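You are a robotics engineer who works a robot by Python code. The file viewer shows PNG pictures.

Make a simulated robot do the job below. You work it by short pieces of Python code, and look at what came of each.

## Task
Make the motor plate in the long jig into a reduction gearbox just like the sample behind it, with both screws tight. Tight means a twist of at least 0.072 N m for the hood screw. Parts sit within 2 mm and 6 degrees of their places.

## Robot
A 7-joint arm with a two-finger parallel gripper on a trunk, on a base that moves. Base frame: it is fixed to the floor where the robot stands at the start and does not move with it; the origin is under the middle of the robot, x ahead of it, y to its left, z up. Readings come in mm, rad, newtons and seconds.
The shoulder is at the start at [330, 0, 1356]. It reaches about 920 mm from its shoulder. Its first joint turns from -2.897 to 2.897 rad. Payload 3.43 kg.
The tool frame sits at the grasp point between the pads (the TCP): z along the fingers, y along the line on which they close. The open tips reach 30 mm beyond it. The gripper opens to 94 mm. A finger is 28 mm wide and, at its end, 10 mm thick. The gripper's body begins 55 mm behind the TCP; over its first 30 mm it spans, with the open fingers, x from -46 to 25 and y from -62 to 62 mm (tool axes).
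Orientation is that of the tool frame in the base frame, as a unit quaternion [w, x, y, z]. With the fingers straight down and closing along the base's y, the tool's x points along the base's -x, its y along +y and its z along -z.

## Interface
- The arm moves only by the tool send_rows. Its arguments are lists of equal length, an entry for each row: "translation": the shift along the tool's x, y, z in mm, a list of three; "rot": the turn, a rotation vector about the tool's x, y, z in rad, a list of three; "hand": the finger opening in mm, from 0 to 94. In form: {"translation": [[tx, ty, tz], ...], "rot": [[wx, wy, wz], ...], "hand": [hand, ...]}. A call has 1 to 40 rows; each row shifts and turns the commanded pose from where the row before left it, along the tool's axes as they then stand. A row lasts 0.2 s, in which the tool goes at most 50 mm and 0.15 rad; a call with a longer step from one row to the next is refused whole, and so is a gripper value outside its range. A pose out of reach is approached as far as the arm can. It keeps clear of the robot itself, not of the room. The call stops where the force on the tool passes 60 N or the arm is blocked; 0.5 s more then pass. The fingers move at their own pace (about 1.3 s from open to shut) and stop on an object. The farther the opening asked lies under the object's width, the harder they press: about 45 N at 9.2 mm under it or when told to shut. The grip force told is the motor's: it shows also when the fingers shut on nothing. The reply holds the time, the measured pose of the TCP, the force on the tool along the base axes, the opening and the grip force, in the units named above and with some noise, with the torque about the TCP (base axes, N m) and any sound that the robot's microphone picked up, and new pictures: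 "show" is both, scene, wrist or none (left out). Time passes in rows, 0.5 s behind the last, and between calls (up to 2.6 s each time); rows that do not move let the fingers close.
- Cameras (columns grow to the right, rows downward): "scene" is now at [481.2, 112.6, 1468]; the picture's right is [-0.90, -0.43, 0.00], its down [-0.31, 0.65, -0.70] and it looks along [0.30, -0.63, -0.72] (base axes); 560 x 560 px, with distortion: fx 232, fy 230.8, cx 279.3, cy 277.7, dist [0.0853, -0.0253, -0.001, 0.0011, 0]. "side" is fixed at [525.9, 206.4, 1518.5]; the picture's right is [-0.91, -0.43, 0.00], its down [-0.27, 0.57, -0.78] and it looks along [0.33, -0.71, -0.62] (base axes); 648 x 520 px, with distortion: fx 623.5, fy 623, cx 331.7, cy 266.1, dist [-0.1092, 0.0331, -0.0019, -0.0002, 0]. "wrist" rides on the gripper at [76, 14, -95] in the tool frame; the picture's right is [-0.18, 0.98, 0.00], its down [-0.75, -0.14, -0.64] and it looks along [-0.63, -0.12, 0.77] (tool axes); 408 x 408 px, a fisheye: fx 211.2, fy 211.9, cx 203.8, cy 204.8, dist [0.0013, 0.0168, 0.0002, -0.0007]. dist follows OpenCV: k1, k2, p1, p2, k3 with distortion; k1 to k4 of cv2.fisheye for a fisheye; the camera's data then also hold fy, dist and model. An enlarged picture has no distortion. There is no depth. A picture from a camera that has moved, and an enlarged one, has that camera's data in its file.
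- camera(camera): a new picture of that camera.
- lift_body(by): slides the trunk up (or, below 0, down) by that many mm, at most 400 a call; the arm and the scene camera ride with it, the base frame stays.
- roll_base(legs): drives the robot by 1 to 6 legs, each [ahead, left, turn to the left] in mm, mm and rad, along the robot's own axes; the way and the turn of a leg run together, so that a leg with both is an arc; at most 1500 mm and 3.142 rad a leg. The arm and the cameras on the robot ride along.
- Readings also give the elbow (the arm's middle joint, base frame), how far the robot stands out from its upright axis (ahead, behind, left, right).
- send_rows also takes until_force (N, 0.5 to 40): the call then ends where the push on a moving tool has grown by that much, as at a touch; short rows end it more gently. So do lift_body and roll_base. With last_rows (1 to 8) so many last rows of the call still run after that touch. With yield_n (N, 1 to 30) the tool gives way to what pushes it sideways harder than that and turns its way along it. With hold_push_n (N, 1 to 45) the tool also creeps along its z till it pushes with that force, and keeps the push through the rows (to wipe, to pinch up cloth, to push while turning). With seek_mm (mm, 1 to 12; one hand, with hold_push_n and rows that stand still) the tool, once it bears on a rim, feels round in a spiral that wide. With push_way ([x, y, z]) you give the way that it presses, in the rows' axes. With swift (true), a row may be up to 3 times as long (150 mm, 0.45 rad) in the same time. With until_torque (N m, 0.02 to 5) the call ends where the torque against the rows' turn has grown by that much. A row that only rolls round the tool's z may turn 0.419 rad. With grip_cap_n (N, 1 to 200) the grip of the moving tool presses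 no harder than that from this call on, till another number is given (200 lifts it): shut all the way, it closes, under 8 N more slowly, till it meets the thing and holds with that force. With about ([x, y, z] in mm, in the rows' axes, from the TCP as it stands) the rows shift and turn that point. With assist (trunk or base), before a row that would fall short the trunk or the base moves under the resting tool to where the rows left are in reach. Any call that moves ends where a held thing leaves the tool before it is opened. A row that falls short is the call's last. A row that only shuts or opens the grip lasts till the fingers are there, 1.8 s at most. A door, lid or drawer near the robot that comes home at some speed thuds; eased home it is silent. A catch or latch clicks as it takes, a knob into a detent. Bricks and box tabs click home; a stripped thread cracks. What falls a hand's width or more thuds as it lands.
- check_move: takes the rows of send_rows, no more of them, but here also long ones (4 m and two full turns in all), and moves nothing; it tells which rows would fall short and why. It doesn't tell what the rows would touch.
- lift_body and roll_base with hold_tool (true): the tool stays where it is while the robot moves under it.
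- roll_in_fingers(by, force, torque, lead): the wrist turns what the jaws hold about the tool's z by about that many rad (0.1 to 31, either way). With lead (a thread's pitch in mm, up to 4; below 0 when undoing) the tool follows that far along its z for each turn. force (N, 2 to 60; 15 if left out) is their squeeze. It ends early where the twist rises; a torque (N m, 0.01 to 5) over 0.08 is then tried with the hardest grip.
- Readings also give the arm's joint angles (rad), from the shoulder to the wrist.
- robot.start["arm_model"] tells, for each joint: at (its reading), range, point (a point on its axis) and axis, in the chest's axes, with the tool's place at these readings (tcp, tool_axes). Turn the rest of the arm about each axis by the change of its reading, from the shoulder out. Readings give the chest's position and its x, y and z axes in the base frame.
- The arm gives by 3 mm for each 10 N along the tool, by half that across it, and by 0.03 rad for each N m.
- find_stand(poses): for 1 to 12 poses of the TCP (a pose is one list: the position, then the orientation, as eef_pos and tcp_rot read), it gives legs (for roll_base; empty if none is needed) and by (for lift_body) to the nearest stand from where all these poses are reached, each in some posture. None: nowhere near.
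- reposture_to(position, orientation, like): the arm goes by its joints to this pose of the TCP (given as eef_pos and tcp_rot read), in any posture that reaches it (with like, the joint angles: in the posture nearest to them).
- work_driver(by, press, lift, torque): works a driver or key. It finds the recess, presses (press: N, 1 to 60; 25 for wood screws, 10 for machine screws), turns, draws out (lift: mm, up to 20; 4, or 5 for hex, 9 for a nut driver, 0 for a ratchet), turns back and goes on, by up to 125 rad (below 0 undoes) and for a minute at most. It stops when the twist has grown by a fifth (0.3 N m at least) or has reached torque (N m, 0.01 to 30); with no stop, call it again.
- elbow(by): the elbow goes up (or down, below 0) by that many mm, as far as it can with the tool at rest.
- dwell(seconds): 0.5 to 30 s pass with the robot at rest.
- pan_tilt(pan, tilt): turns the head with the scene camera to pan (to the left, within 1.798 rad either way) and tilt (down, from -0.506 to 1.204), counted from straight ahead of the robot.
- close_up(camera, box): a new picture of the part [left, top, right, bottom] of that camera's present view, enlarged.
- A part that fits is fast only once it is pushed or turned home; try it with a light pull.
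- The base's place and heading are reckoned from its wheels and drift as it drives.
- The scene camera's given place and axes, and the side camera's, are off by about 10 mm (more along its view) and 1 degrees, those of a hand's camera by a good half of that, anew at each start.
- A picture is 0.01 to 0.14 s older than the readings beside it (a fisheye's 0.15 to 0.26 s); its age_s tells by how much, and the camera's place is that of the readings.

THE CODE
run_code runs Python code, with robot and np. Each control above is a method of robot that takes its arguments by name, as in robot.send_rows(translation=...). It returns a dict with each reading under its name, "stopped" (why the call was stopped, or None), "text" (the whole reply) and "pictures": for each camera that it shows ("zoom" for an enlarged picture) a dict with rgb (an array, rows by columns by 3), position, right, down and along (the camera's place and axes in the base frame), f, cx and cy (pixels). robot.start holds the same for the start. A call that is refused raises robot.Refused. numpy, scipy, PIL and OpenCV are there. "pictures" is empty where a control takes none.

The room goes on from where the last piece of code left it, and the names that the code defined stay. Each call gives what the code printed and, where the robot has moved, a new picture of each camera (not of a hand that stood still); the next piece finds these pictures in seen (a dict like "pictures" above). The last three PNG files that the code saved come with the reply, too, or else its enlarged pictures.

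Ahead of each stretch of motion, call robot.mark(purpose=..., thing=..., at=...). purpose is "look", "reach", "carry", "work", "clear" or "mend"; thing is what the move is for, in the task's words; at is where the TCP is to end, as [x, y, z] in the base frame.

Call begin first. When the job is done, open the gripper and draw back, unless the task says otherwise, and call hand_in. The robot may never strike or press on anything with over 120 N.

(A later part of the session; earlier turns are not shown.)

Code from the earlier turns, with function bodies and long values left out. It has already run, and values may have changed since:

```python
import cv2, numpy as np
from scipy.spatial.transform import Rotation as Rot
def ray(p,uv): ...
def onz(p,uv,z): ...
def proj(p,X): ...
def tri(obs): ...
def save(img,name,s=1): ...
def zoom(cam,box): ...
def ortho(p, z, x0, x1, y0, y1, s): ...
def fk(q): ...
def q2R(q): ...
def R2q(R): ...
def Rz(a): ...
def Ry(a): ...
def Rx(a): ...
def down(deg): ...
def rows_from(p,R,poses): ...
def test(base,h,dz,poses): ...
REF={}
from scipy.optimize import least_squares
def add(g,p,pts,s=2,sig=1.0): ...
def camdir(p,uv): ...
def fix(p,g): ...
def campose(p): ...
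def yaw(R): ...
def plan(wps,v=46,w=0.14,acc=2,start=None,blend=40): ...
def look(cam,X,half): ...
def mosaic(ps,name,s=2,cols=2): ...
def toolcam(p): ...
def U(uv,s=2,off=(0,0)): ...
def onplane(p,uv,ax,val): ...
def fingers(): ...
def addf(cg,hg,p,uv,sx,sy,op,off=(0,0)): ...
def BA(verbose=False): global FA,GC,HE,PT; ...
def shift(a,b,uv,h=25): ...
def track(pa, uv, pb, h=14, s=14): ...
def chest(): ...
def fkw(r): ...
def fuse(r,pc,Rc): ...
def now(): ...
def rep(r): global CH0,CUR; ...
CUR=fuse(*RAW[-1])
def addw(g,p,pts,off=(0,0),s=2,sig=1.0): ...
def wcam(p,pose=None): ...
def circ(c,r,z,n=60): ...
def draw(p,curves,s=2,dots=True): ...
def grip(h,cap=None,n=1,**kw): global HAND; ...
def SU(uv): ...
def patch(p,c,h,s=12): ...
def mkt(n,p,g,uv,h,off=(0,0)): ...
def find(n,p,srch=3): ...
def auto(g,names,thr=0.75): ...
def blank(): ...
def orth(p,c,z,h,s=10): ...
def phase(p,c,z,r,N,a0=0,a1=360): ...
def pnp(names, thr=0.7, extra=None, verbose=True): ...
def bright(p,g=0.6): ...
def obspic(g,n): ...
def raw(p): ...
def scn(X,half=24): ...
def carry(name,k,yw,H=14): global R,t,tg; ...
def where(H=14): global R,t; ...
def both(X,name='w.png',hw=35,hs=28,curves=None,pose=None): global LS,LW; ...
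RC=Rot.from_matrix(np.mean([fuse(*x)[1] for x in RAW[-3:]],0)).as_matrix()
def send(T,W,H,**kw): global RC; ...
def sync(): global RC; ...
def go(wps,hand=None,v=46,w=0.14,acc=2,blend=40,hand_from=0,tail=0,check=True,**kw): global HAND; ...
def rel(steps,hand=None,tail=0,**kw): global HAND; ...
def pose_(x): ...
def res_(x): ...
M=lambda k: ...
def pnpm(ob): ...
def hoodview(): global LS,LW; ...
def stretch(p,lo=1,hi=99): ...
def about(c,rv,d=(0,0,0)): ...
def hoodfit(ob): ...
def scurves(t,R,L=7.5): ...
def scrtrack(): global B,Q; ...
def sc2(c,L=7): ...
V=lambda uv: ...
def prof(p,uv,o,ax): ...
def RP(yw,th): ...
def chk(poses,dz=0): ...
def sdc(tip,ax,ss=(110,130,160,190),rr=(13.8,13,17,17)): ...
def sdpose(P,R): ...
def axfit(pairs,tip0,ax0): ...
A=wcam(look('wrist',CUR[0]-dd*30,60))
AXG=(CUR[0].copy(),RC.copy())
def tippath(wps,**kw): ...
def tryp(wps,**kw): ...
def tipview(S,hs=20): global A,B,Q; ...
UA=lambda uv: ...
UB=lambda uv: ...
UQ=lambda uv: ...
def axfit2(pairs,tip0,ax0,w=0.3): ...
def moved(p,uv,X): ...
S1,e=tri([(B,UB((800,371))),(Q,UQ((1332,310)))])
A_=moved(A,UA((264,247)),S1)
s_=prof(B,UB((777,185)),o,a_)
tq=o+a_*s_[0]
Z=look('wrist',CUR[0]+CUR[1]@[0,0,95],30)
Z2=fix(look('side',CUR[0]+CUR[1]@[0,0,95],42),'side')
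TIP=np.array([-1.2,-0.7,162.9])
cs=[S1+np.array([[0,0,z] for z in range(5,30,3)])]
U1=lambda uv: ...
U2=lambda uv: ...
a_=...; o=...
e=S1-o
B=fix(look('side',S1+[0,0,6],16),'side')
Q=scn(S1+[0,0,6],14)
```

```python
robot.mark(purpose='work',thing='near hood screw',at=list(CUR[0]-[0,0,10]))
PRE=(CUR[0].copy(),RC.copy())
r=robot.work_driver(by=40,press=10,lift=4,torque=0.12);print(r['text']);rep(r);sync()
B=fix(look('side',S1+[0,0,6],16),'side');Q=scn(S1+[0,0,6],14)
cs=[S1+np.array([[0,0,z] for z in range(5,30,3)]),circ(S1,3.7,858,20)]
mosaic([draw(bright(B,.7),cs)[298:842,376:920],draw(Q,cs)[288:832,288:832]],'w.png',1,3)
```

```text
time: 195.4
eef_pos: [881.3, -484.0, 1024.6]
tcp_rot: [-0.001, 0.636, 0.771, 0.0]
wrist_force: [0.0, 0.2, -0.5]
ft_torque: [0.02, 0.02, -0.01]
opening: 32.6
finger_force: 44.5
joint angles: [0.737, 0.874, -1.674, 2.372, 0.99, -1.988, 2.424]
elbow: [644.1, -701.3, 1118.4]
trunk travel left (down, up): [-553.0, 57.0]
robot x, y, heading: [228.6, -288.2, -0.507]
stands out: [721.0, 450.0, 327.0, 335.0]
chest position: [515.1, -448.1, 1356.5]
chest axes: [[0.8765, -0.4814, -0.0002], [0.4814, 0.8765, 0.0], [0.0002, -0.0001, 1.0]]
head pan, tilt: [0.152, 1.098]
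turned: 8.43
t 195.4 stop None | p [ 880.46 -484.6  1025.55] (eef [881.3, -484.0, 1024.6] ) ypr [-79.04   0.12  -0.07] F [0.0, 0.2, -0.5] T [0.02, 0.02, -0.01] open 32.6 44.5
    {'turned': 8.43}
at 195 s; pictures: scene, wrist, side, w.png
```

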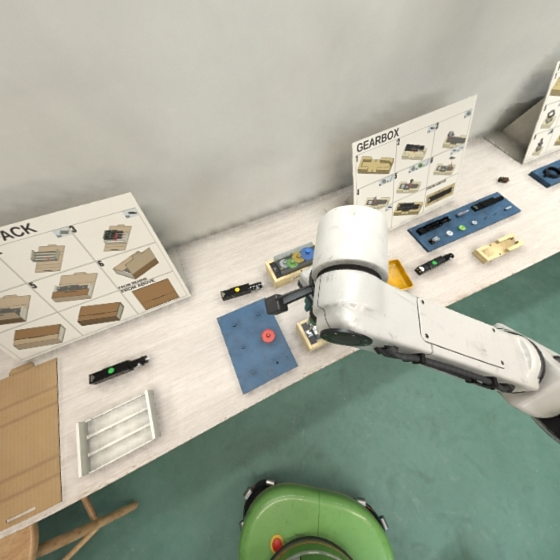

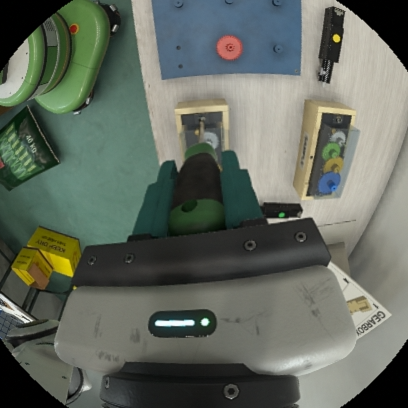

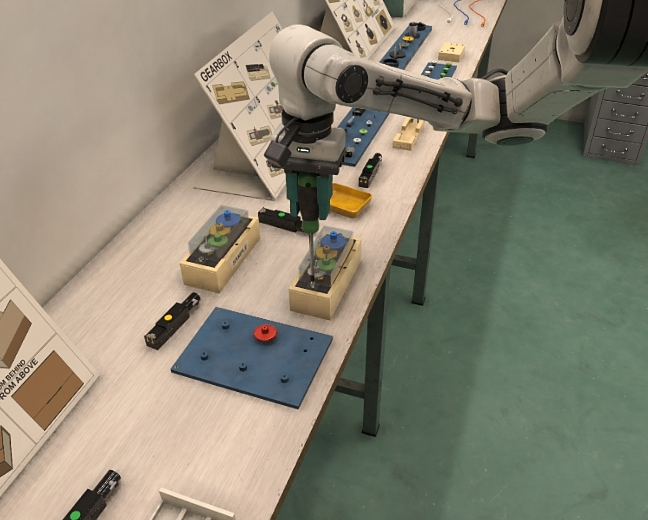

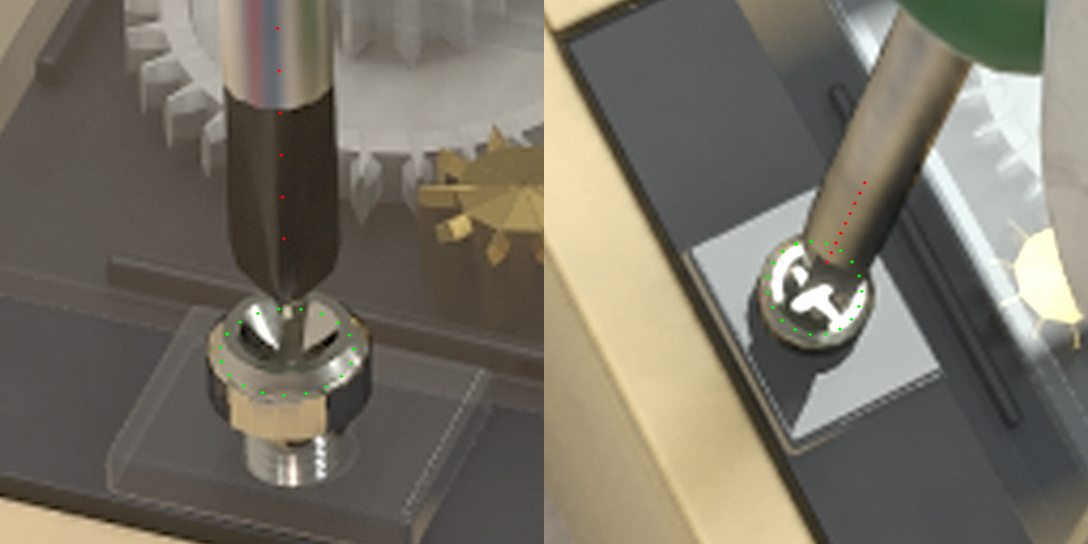

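```python
r=robot.work_driver(by=30,press=10,lift=4,torque=0.12);rep(r);sync();print(r['joint angles'])
def sview(S):
    global B,Q
    B=fix(look('side',S+[0,0,6],16),'side');Q=scn(S+[0,0,6],14)
    cs=[S+np.array([[0,0,z] for z in range(5,30,3)]),circ(S,3.7,858,20)]
    mosaic([draw(bright(B,.7),cs)[298:842,376:920],draw(Q,cs)[288:832,288:832]],'w.png',1,3)
sview(S1)
```

```text
chest moved [515.4, -448.6, 1353.0]
t 238.0 stop the twist has grown | p [ 880.65 -483.23 1017.88] (eef [880.3, -483.3, 1018.9] ) ypr [139.6    0.02   0.21] F [0.9, -0.4, 1.3] T [-0.01, -0.05, 0.03] open 32.6 45.4
    {'turned': 15.254}
[0.606, 1.527, -2.011, 2.384, 1.213, -1.311, -1.103]
at 238 s; pictures: scene, wrist, side, w.png
```

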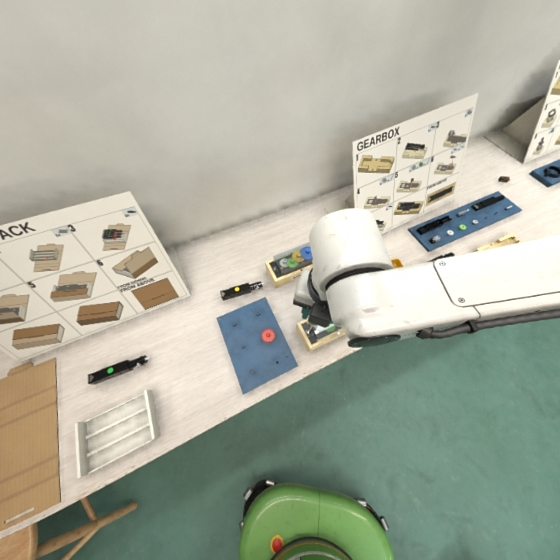

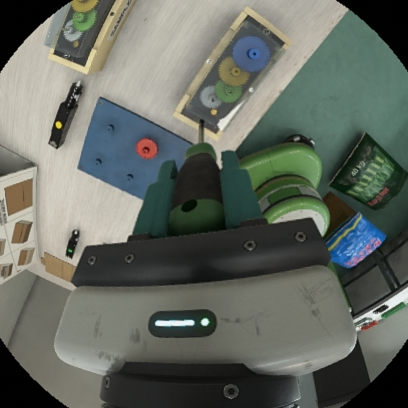

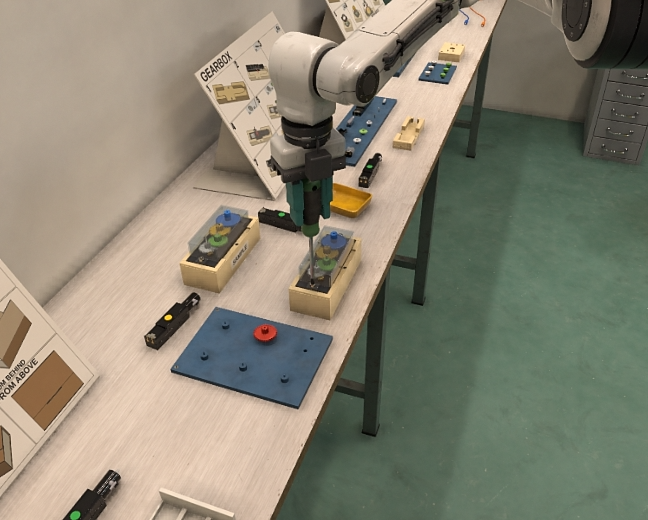

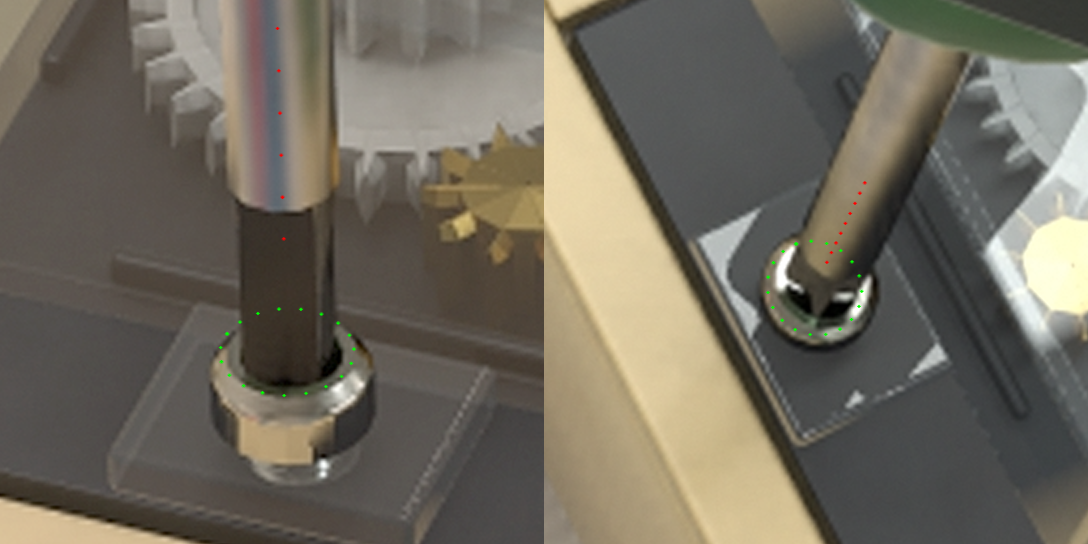

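```python
def twist(n=16,step=0.008,lim=0.1):
    global RC
    R0=CUR[1]
    T=[[0,0,0]]*(3+n);W=[[0,0,0]]*3+[[0,0,step]]*n
    r=robot.send_rows(translation=T,rot=W,hand=[0]*len(T),hold_push_n=8,until_torque=lim)
    rep(r);RC=CUR[1].copy();print('turned',Rot.from_matrix(R0.T@CUR[1]).as_rotvec()[2]);return r
B0=B
r=twist();print(r['text'])
sview(S1)
```

```text
t 242.2 stop None | p [ 880.56 -482.95 1018.04] (eef [879.8, -483.5, 1018.9] ) ypr [131.94   0.11  -0.01] F [-0.6, -0.6, 7.5] T [0.02, 0.08, 0.03] open 32.6 44.5
turned 0.13367272318514742
time: 242.2
eef_pos: [879.8, -483.5, 1018.9]
tcp_rot: [0.0, 0.914, -0.407, 0.001]
wrist_force: [-0.6, -0.6, 7.5]
ft_torque: [0.02, 0.08, 0.03]
opening: 32.6
finger_force: 44.5
joint angles: [0.616, 1.506, -2.0, 2.386, 1.204, -1.332, -0.976]
elbow: [705.5, -767.8, 1311.1]
joints allow a turn about the tool's z of: [4.189, -2.269]
trunk travel left (down, up): [-548.0, 62.0]
robot x, y, heading: [228.6, -288.2, -0.507]
stands out: [762.0, 450.0, 327.0, 335.0]
chest position: [515.2, -448.5, 1353.2]
chest axes: [[0.8765, -0.4814, 0.0], [0.4814, 0.8765, 0.0001], [-0.0001, -0.0001, 1.0]]
head pan, tilt: [0.152, 1.098]
at 242 s; pictures: scene, wrist, side, w.png
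```

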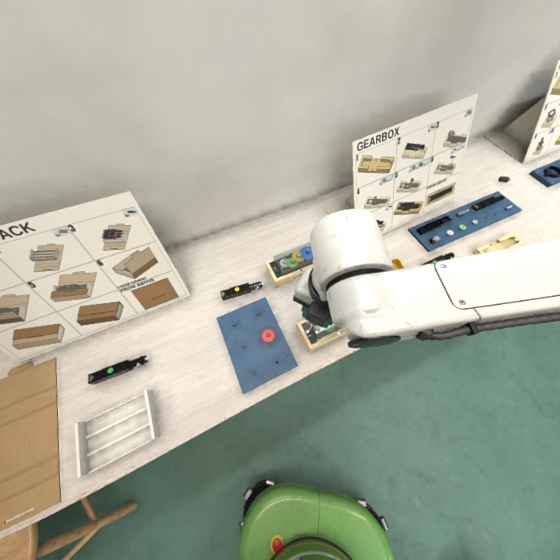

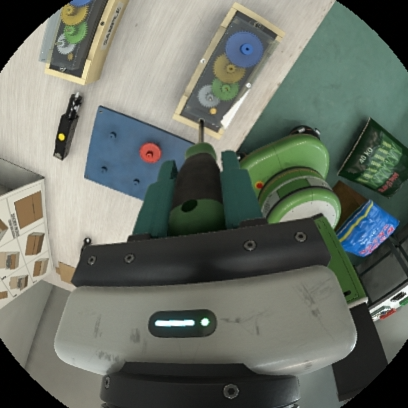

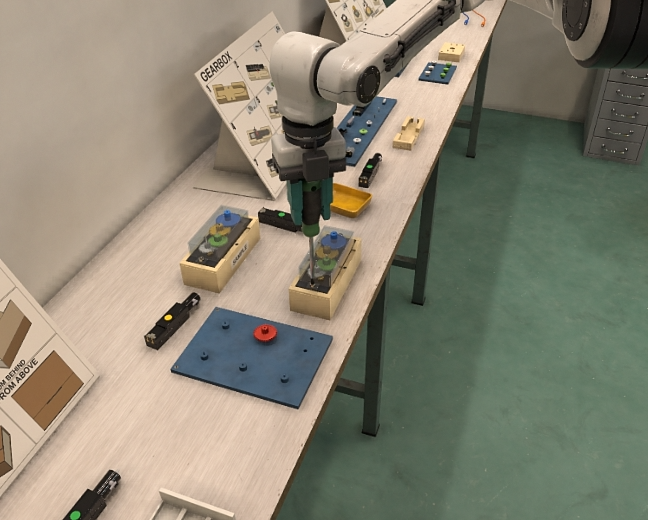

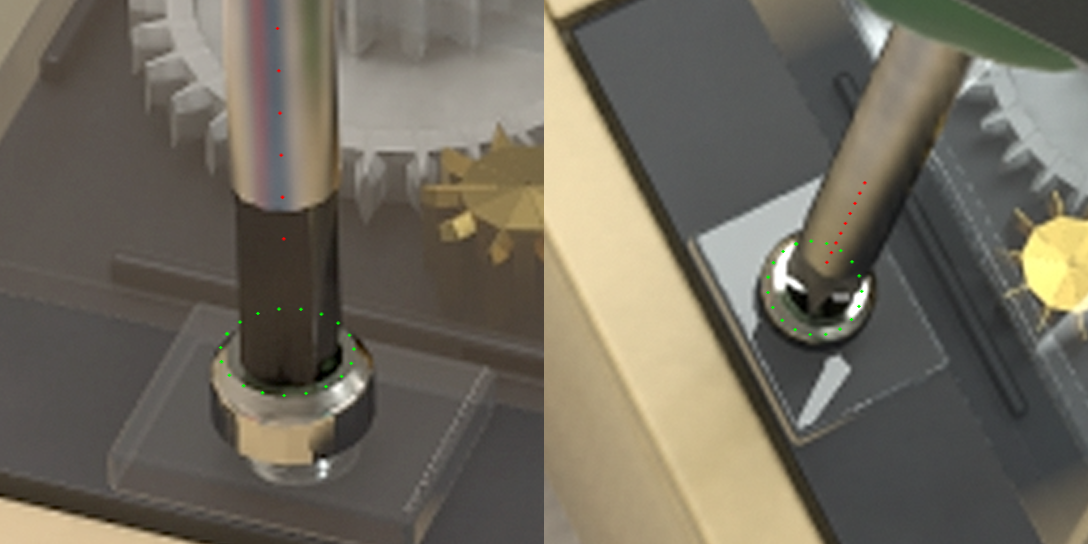

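```python
def twist(n=16,step=0.008,lim=0.1,pre=0,lead=[]):
    global RC
    R0=CUR[1]
    W=[[0,0,0]]*pre+[[0,0,s] for s in lead]+[[0,0,step]]*n;T=[[0,0,0]]*len(W)
    r=robot.send_rows(translation=T,rot=W,hand=[0]*len(T),hold_push_n=9,until_torque=lim)
    rep(r);RC=CUR[1].copy();print('turned',Rot.from_matrix(R0.T@CUR[1]).as_rotvec()[2]);return r
r=twist(20,0.012,0.09)
sview(S1)
d=np.abs(B['rgb'].astype(int)-B0['rgb']).clip(0,80)*3
mosaic([bright(B0,.7)['rgb'][280:400,270:400],bright(B,.7)['rgb'][280:400,270:400],d.astype(np.uint8)[280:400,270:400]],'w.png',4,3)
```

```text
t 243.3 stop stopped in row 3: the torque grew by the amount asked; the commanded pose is now the measured one | p [ 880.52 -483.05 1018.24] (eef [880.2, -483.5, 1018.9] ) ypr [131.54  -0.02   0.08] F [0.2, 1.1, 1.9] T [0.01, -0.02, 0.04] open 32.6 45.2
    {'stopped in row 3': 'the torque grew by the amount asked; the commanded pose is now the measured one'}
turned 0.006939669922094373
at 243 s; pictures: scene, wrist, side, w.png
```

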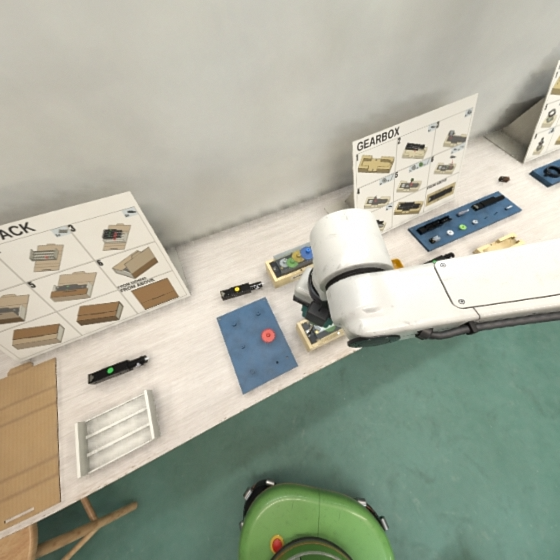

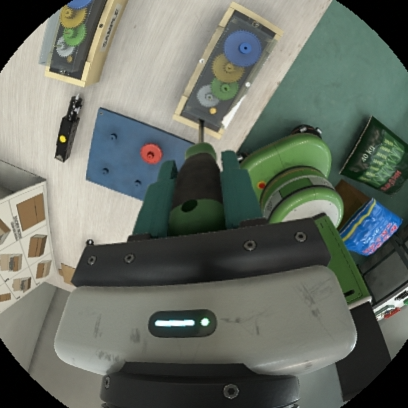

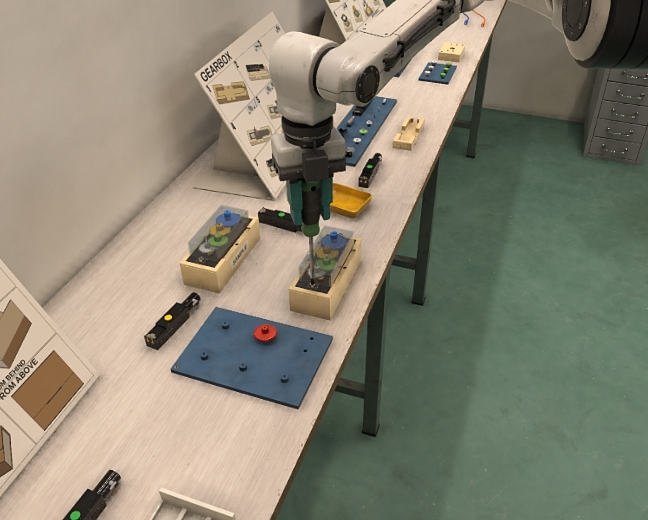

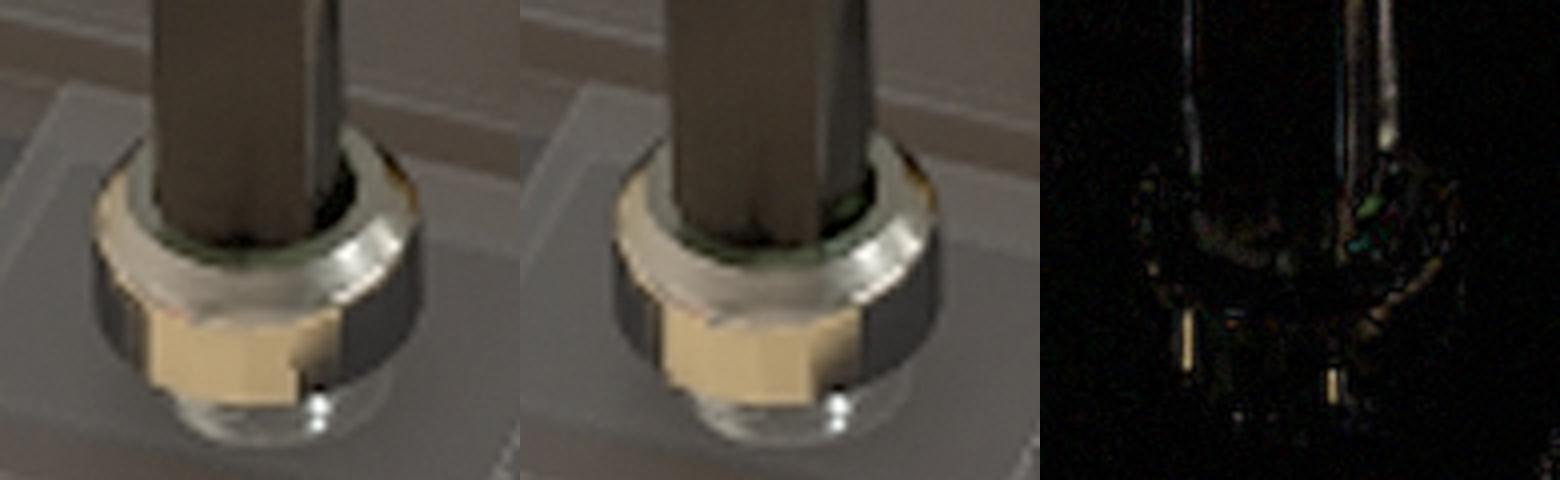

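```python
def scn(X,half=24):
    dz=chest()[0][2]-1356.7
    q=fix(REF['s2'],'s2');q['position']=q['position']+[0,0,dz];u,v=proj(q,X)
    q=fix(zoom('scene',[u-half,v-half,u+half,v+half]),'s2');q['position']=q['position']+[0,0,dz];return q
Rg=down(168);S2=np.array([895.2,-623.4,860.6]);pg=S2-Rg@TIP+[-1.2,0,0]
robot.mark(purpose='carry',thing='screwdriver (to the far hood screw)',at=list(pg+[0,0,5]))
p=CUR[0]
r=go([(p+[0,0,28],None),(p+[0,-4,56],None),(pg+[0,-2,52],Rg),(pg+[0,-1,24],Rg),(pg+[0,-0.5,13],Rg)],blend=18,acc=3,tail=3)
print(r['joint angles'])
tipview(S2)
```

```text
chest moved [514.4, -448.3, 1356.6]
t 245.9 stop None | p [ 893.58 -623.42 1037.33] (eef [894.1, -624.9, 1036.3] ) ypr [167.89   0.2    0.08] F [-0.6, 0.3, -0.8] T [0.01, 0.0, 0.04] open 32.6 44.6
    {'mean force': [0.16, -0.28, -0.85]}
[0.864, 1.609, -1.965, 2.248, 1.342, -1.241, -2.018]
at 246 s; pictures: scene, wrist, side, w.png
```

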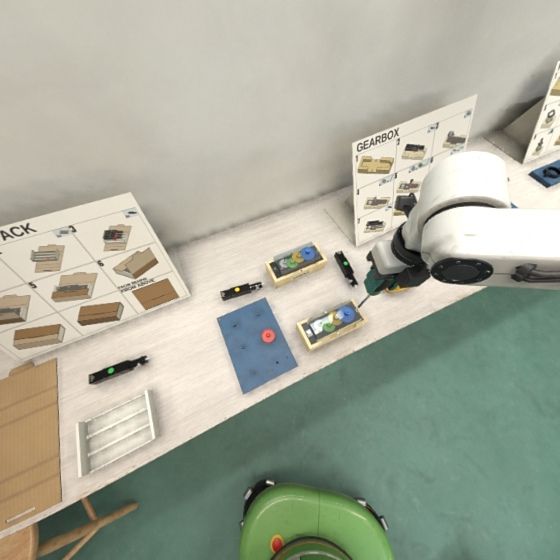

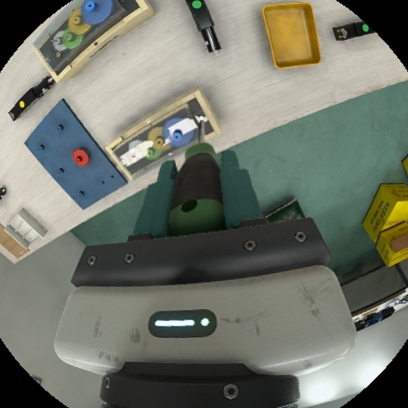

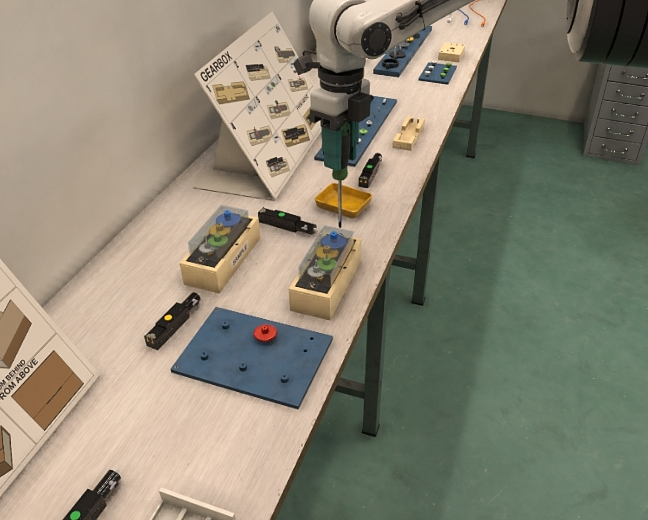

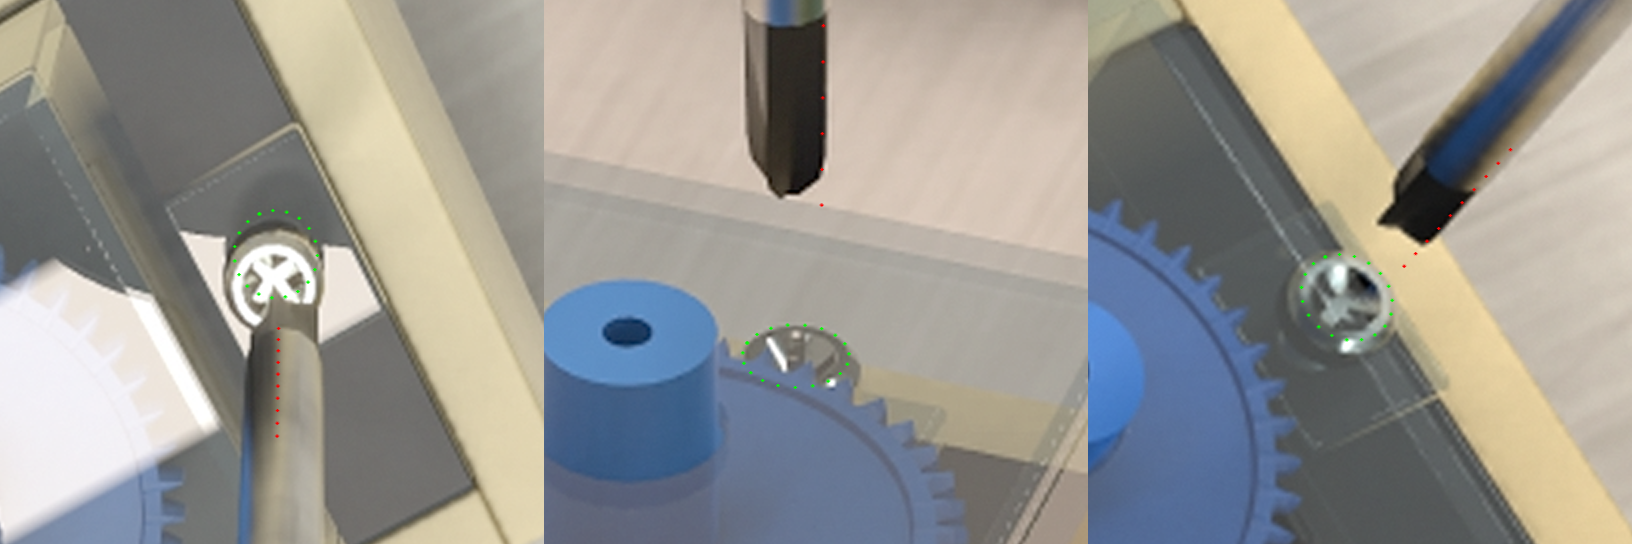

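```python
S2,e=tri([(B,UB((798,355))),(Q,UQ((1344,299)))]);print(S2,e)
A_=moved(A,UA((274,287)),S2)
o,a_=axfit2([(B,UB((745,10)),UB((828,10))),(B,UB((745,130)),UB((825,130))),(Q,UQ((1420,150)),UQ((1476,190))),(Q,UQ((1545,10)),UQ((1612,48))),(A_,UA((245,380)),UA((322,380))),(A_,UA((238,540)),UA((326,540)))],CUR[0]+CUR[1]@TIP,CUR[1]@[0.012,0,-1],w=0.6)
s_=prof(B,UB((783,197)),o,a_);tq=o+a_*s_[0];print(tq,a_*100,'tool',CUR[1].T@(tq-CUR[0]),'to go',S2-tq)
print(tri([(B,UB((786,12))),(Q,UQ((1448,170)))]))
e=S2-tq
r=rel([([e[0]*0.8,e[1]*0.8,e[2]+5.5],0,3)],tail=2,until_force=3)
tipview(S2)
```

```text
[ 894.92 -623.    860.91] [np.float64(0.10440825228369137), np.float64(0.10440825228382282)]
axis fit [ 0.1   0.19  0.05 -0.35  0.   -0.01 -0.04  0.19]
[ 896.38 -624.62  872.8 ] [  0.56  -0.18 100.  ] tool [  2.41   0.36 164.54] to go [ -1.46   1.62 -11.89]
(array([ 895.79, -622.96,  889.55]), [np.float64(0.0668379417125608), np.float64(0.06683794171265776)])
t 247.1 stop None | p [ 894.07 -622.72 1030.74] (eef [895.1, -623.3, 1029.7] ) ypr [167.79   0.26   0.12] F [-0.9, -0.2, -0.1] T [0.02, 0.0, 0.02] open 32.6 45.0
    {'mean force': [-0.04, -0.3, -1.12]}
at 247 s; pictures: scene, wrist, side, w.png
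```

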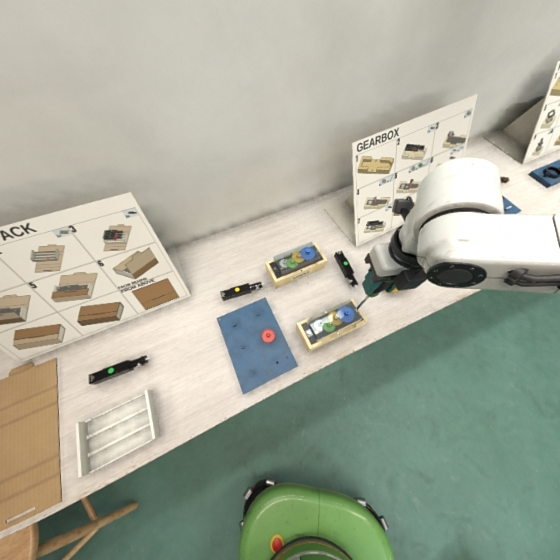

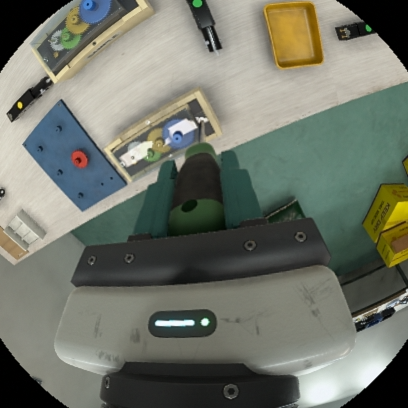

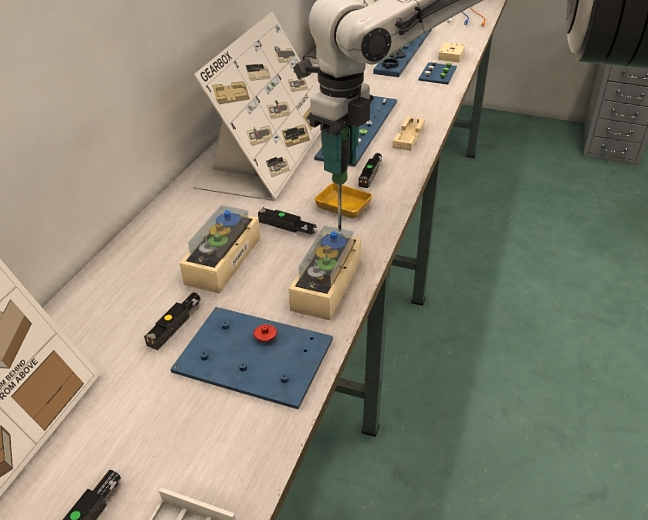

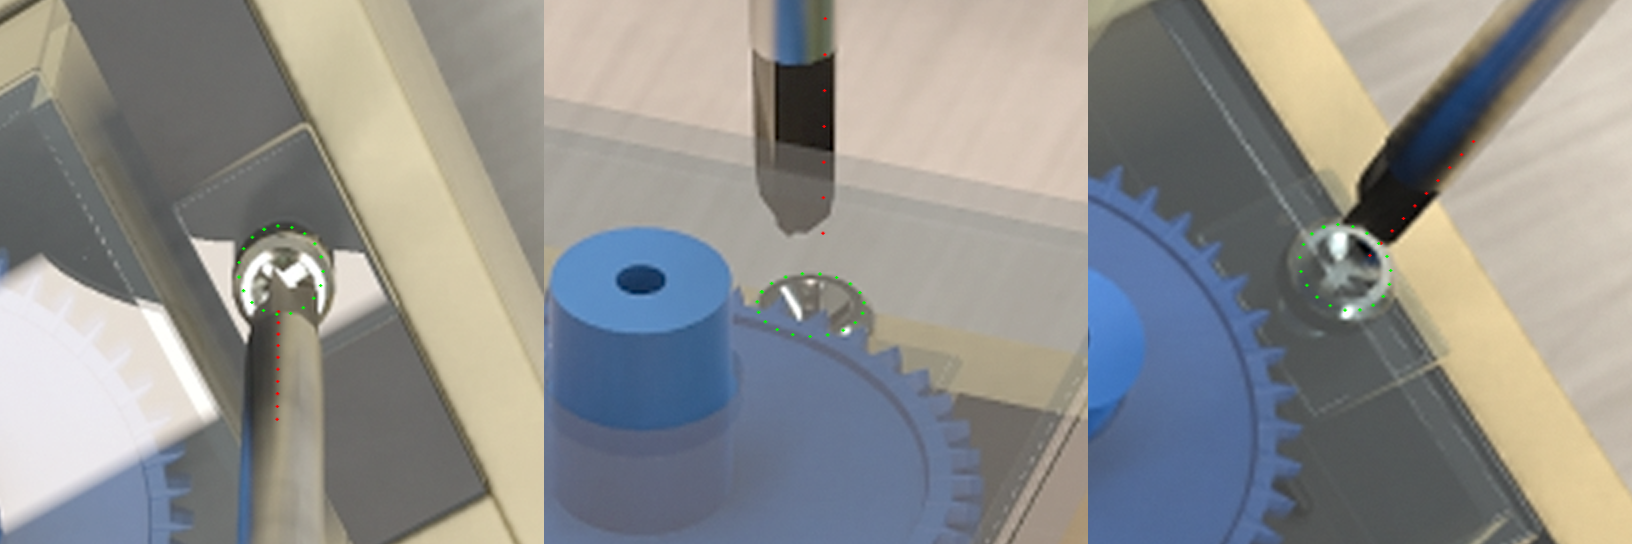

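```python
robot.mark(purpose='work',thing='far hood screw',at=list(CUR[0]-[0,0,12]))
r=robot.work_driver(by=40,press=10,lift=4,torque=0.12);rep(r);sync();print(r['joint angles'])
def sview(S):
    global A,B,Q
    B=fix(look('side',S+[0,0,6],16),'side');Q=scn(S+[0,0,6],14);A=wcam(look('wrist',S,17))
    cs=[S+np.array([[0,0,z] for z in range(5,30,3)]),circ(S,3.7,857.7,20)]
    mosaic([draw(bright(A,.7),[])[136:680,136:680],draw(bright(B,.7),cs)[298:842,376:920],draw(Q,cs)[288:832,288:832]],'w.png',1,3)
sview(S2)
```

```text
t 309.2 stop None | p [ 891.95 -621.22 1024.74] (eef [893.3, -622.3, 1023.4] ) ypr [-90.65  -0.27   0.02] F [0.0, 0.5, -0.9] T [-0.02, -0.02, 0.01] open 32.4 44.9
    {'turned': 17.767}
[0.953, 0.887, -1.566, 2.217, 0.991, -1.967, 2.222]
at 309 s; pictures: scene, wrist, side, w.png
```

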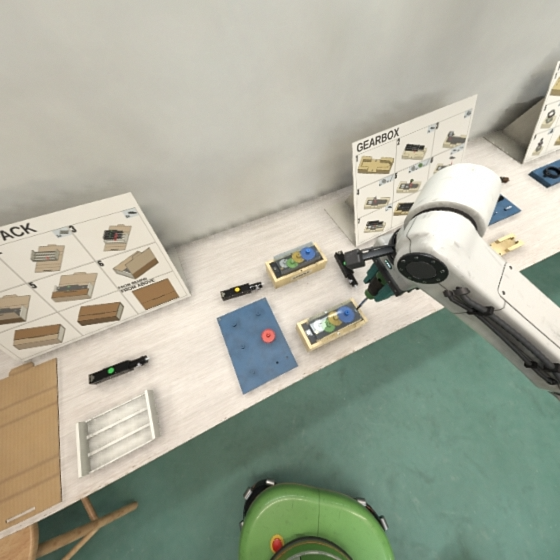

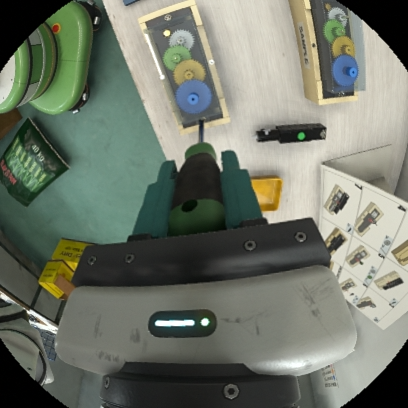

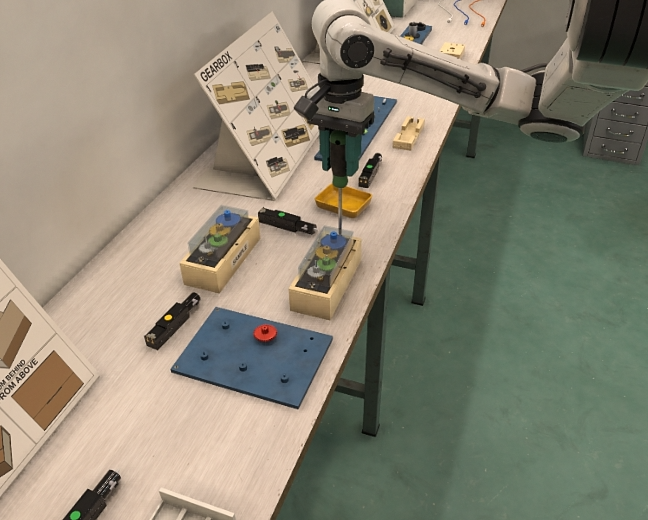

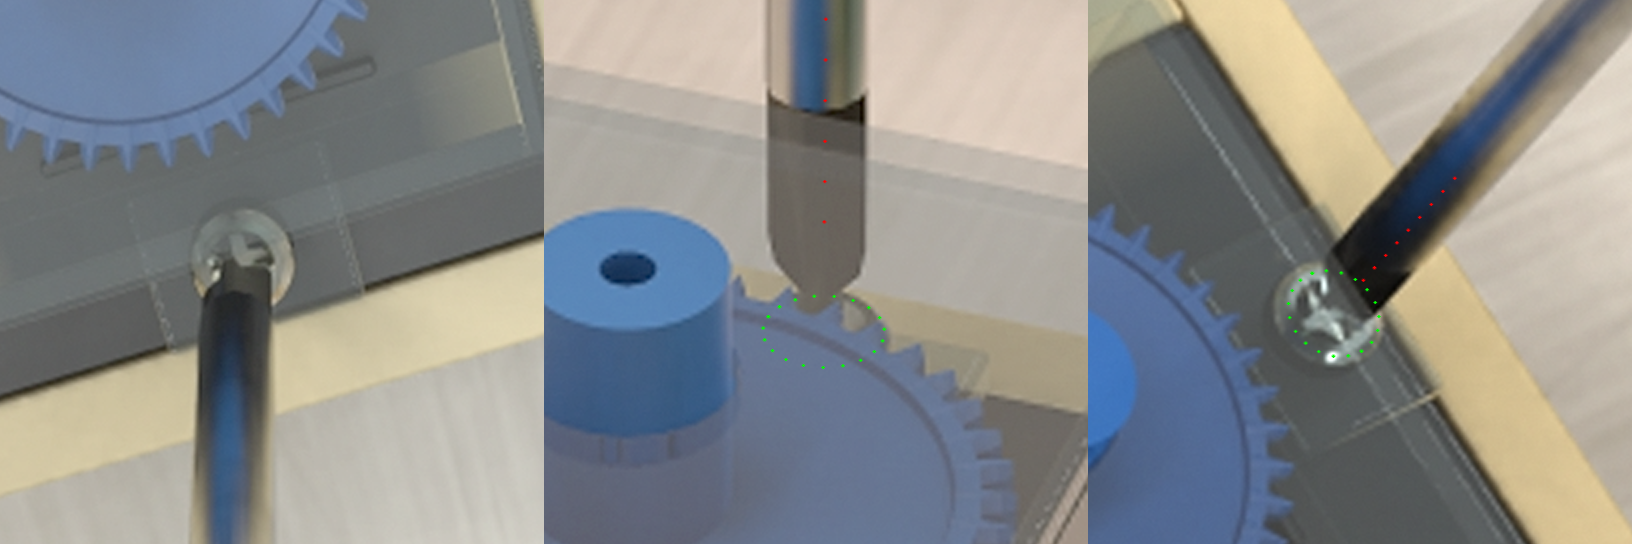

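```python
r=robot.work_driver(by=20,press=10,lift=4,torque=0.12);rep(r);sync();print(r['joint angles'])
sview(S2)
```

```text
chest moved [514.5, -449.0, 1353.7]
t 331.7 stop the twist has grown | p [ 892.61 -622.78 1017.73] (eef [893.6, -622.9, 1017.0] ) ypr [ 0.97 -0.2  -0.38] F [0.1, -0.5, 0.0] T [-0.01, 0.05, 0.03] open 32.4 45.6
    {'turned': 7.924}
[0.96, 1.161, -1.747, 2.225, 1.133, -1.688, 0.757]
at 332 s; pictures: scene, wrist, side, w.png
```

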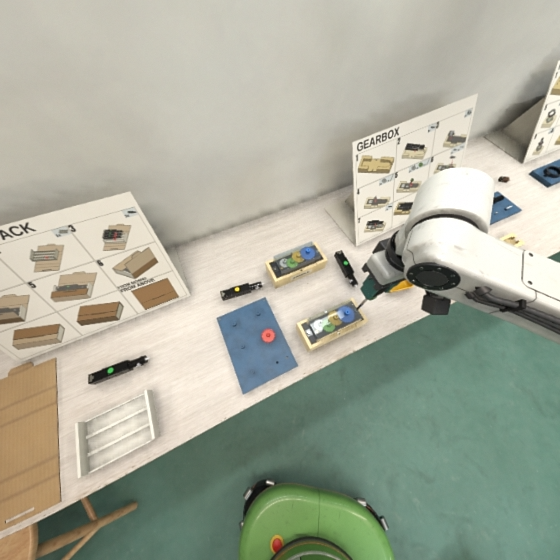

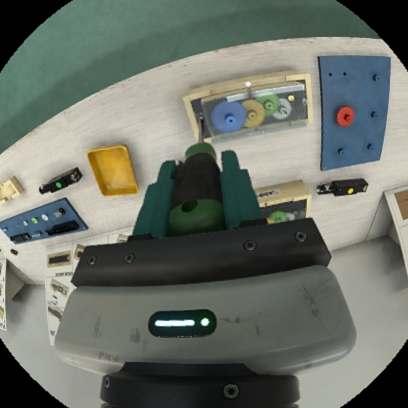

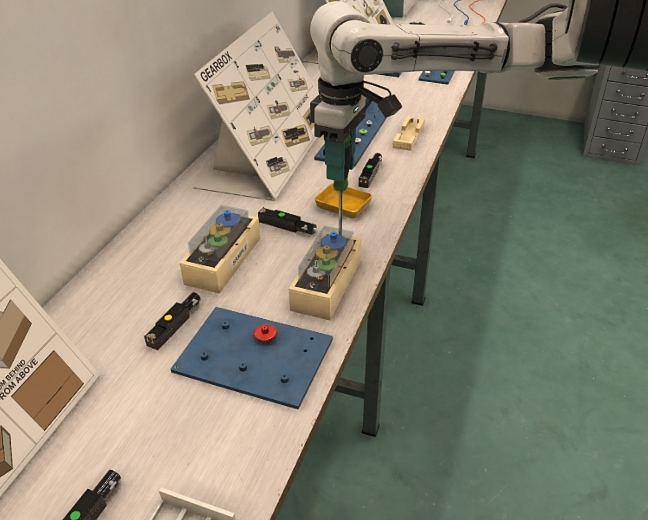

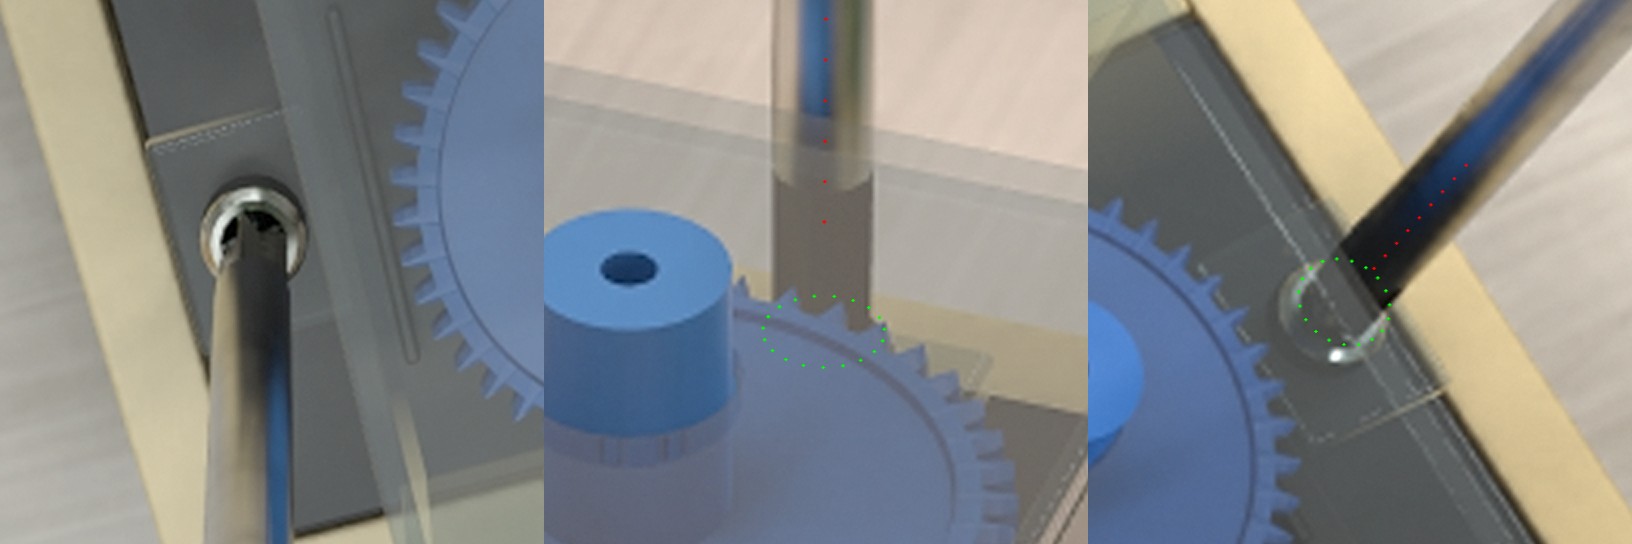

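```python
A0=A
r=twist(18,0.012,0.1,pre=2,lead=[0.04,0.03,0.02]);print([l for l in r['text'].split('\n') if 'sound' in l.lower() or 'heard' in l.lower()])
sview(S2)
```

```text
t 334.4 stop stopped in row 11: the torque grew by the amount asked; the commanded pose is now the measured one | p [ 892.98 -621.89 1017.46] (eef [894.1, -623.0, 1017.0] ) ypr [-6.88  0.02 -0.24] F [-0.8, -0.1, 1.4] T [0.02, 0.09, 0.0] open 32.4 44.7
    {'stopped in row 11': 'the torque grew by the amount asked; the commanded pose is now the measured one'}
turned 0.13689952105207068
[]
at 334 s; pictures: scene, wrist, side, w.png
```

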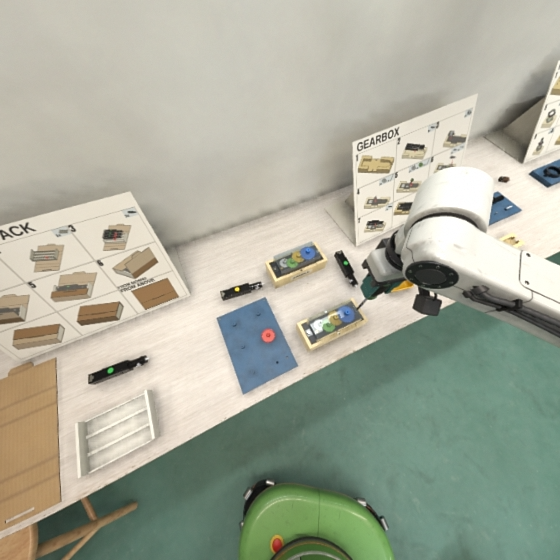

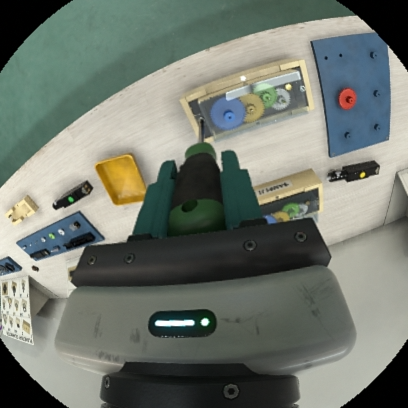

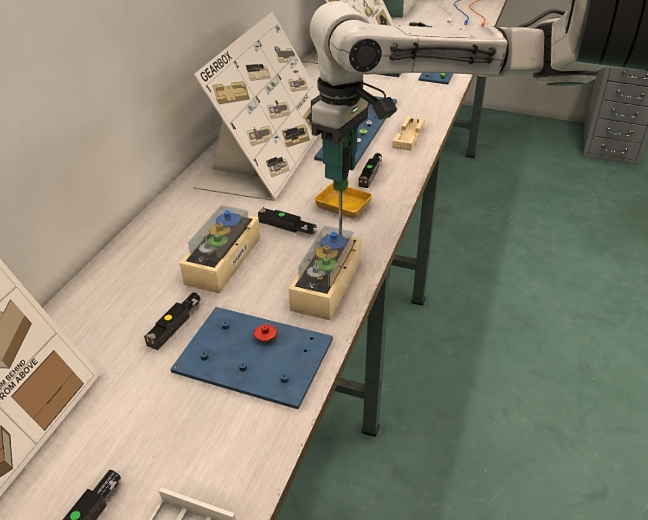

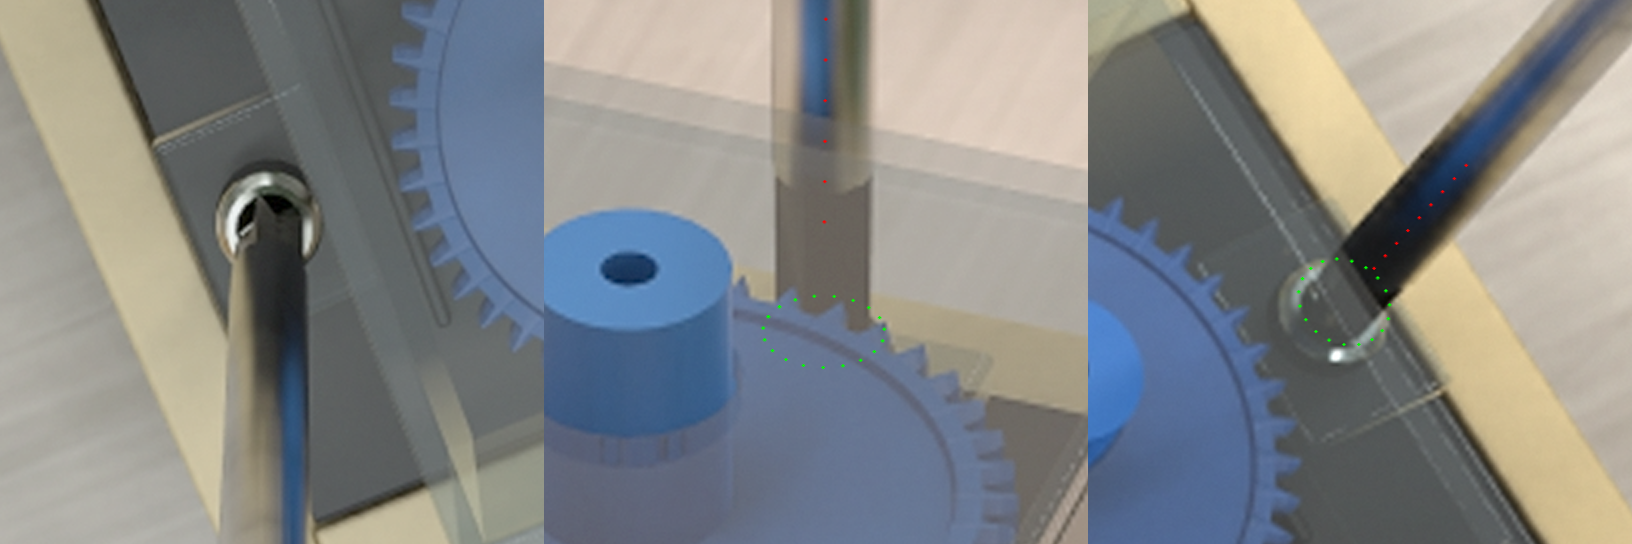

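```python
p=CUR[0];pa=AXG[0]
BACK=[(p+[0,0,28],None),(p+[0,0,66],None),(S1+[0,25,162.5+62],down(3)),(pa+[40,0,170],RP(3,40)),(pa+[0,0,40],RP(3,82)),(pa+[0,0,7],AXG[1])]
tippath(BACK,blend=30,acc=3)
```

```text
[[ 893. -622. 1029.  894. -623.  866.]
 [ 893. -622. 1050.  894. -623.  887.]
 [ 893. -617. 1077.  894. -619.  914.]
 [ 890. -577. 1084.  891. -578.  921.]
 [ 887. -533. 1085.  888. -534.  922.]
 [ 884. -489. 1085.  885. -489.  922.]
 [ 879. -446. 1080.  886. -446.  917.]
 [ 873. -404. 1066.  896. -404.  905.]
 [ 866. -363. 1051.  906. -362.  893.]
 [ 859. -322. 1036.  916. -320.  883.]
 [ 852. -281. 1021.  925. -278.  875.]
 [ 845. -240. 1006.  933. -236.  868.]
 [ 839. -203.  991.  940. -199.  864.]
 [ 832. -187.  972.  948. -182.  858.]
 [ 824. -185.  946.  954. -179.  848.]
 [ 817. -185.  922.  959. -178.  843.]
 [ 809. -185.  898.  961. -178.  839.]
 [ 801. -185.  869.  959. -177.  831.]
 [ 797. -185.  848.  958. -177.  826.]
 [ 796. -185.  834.  958. -177.  819.]
 [ 796. -185.  823.  959. -177.  812.]]
every row is in reach
at 334 s; pictures: scene, wrist, side
```

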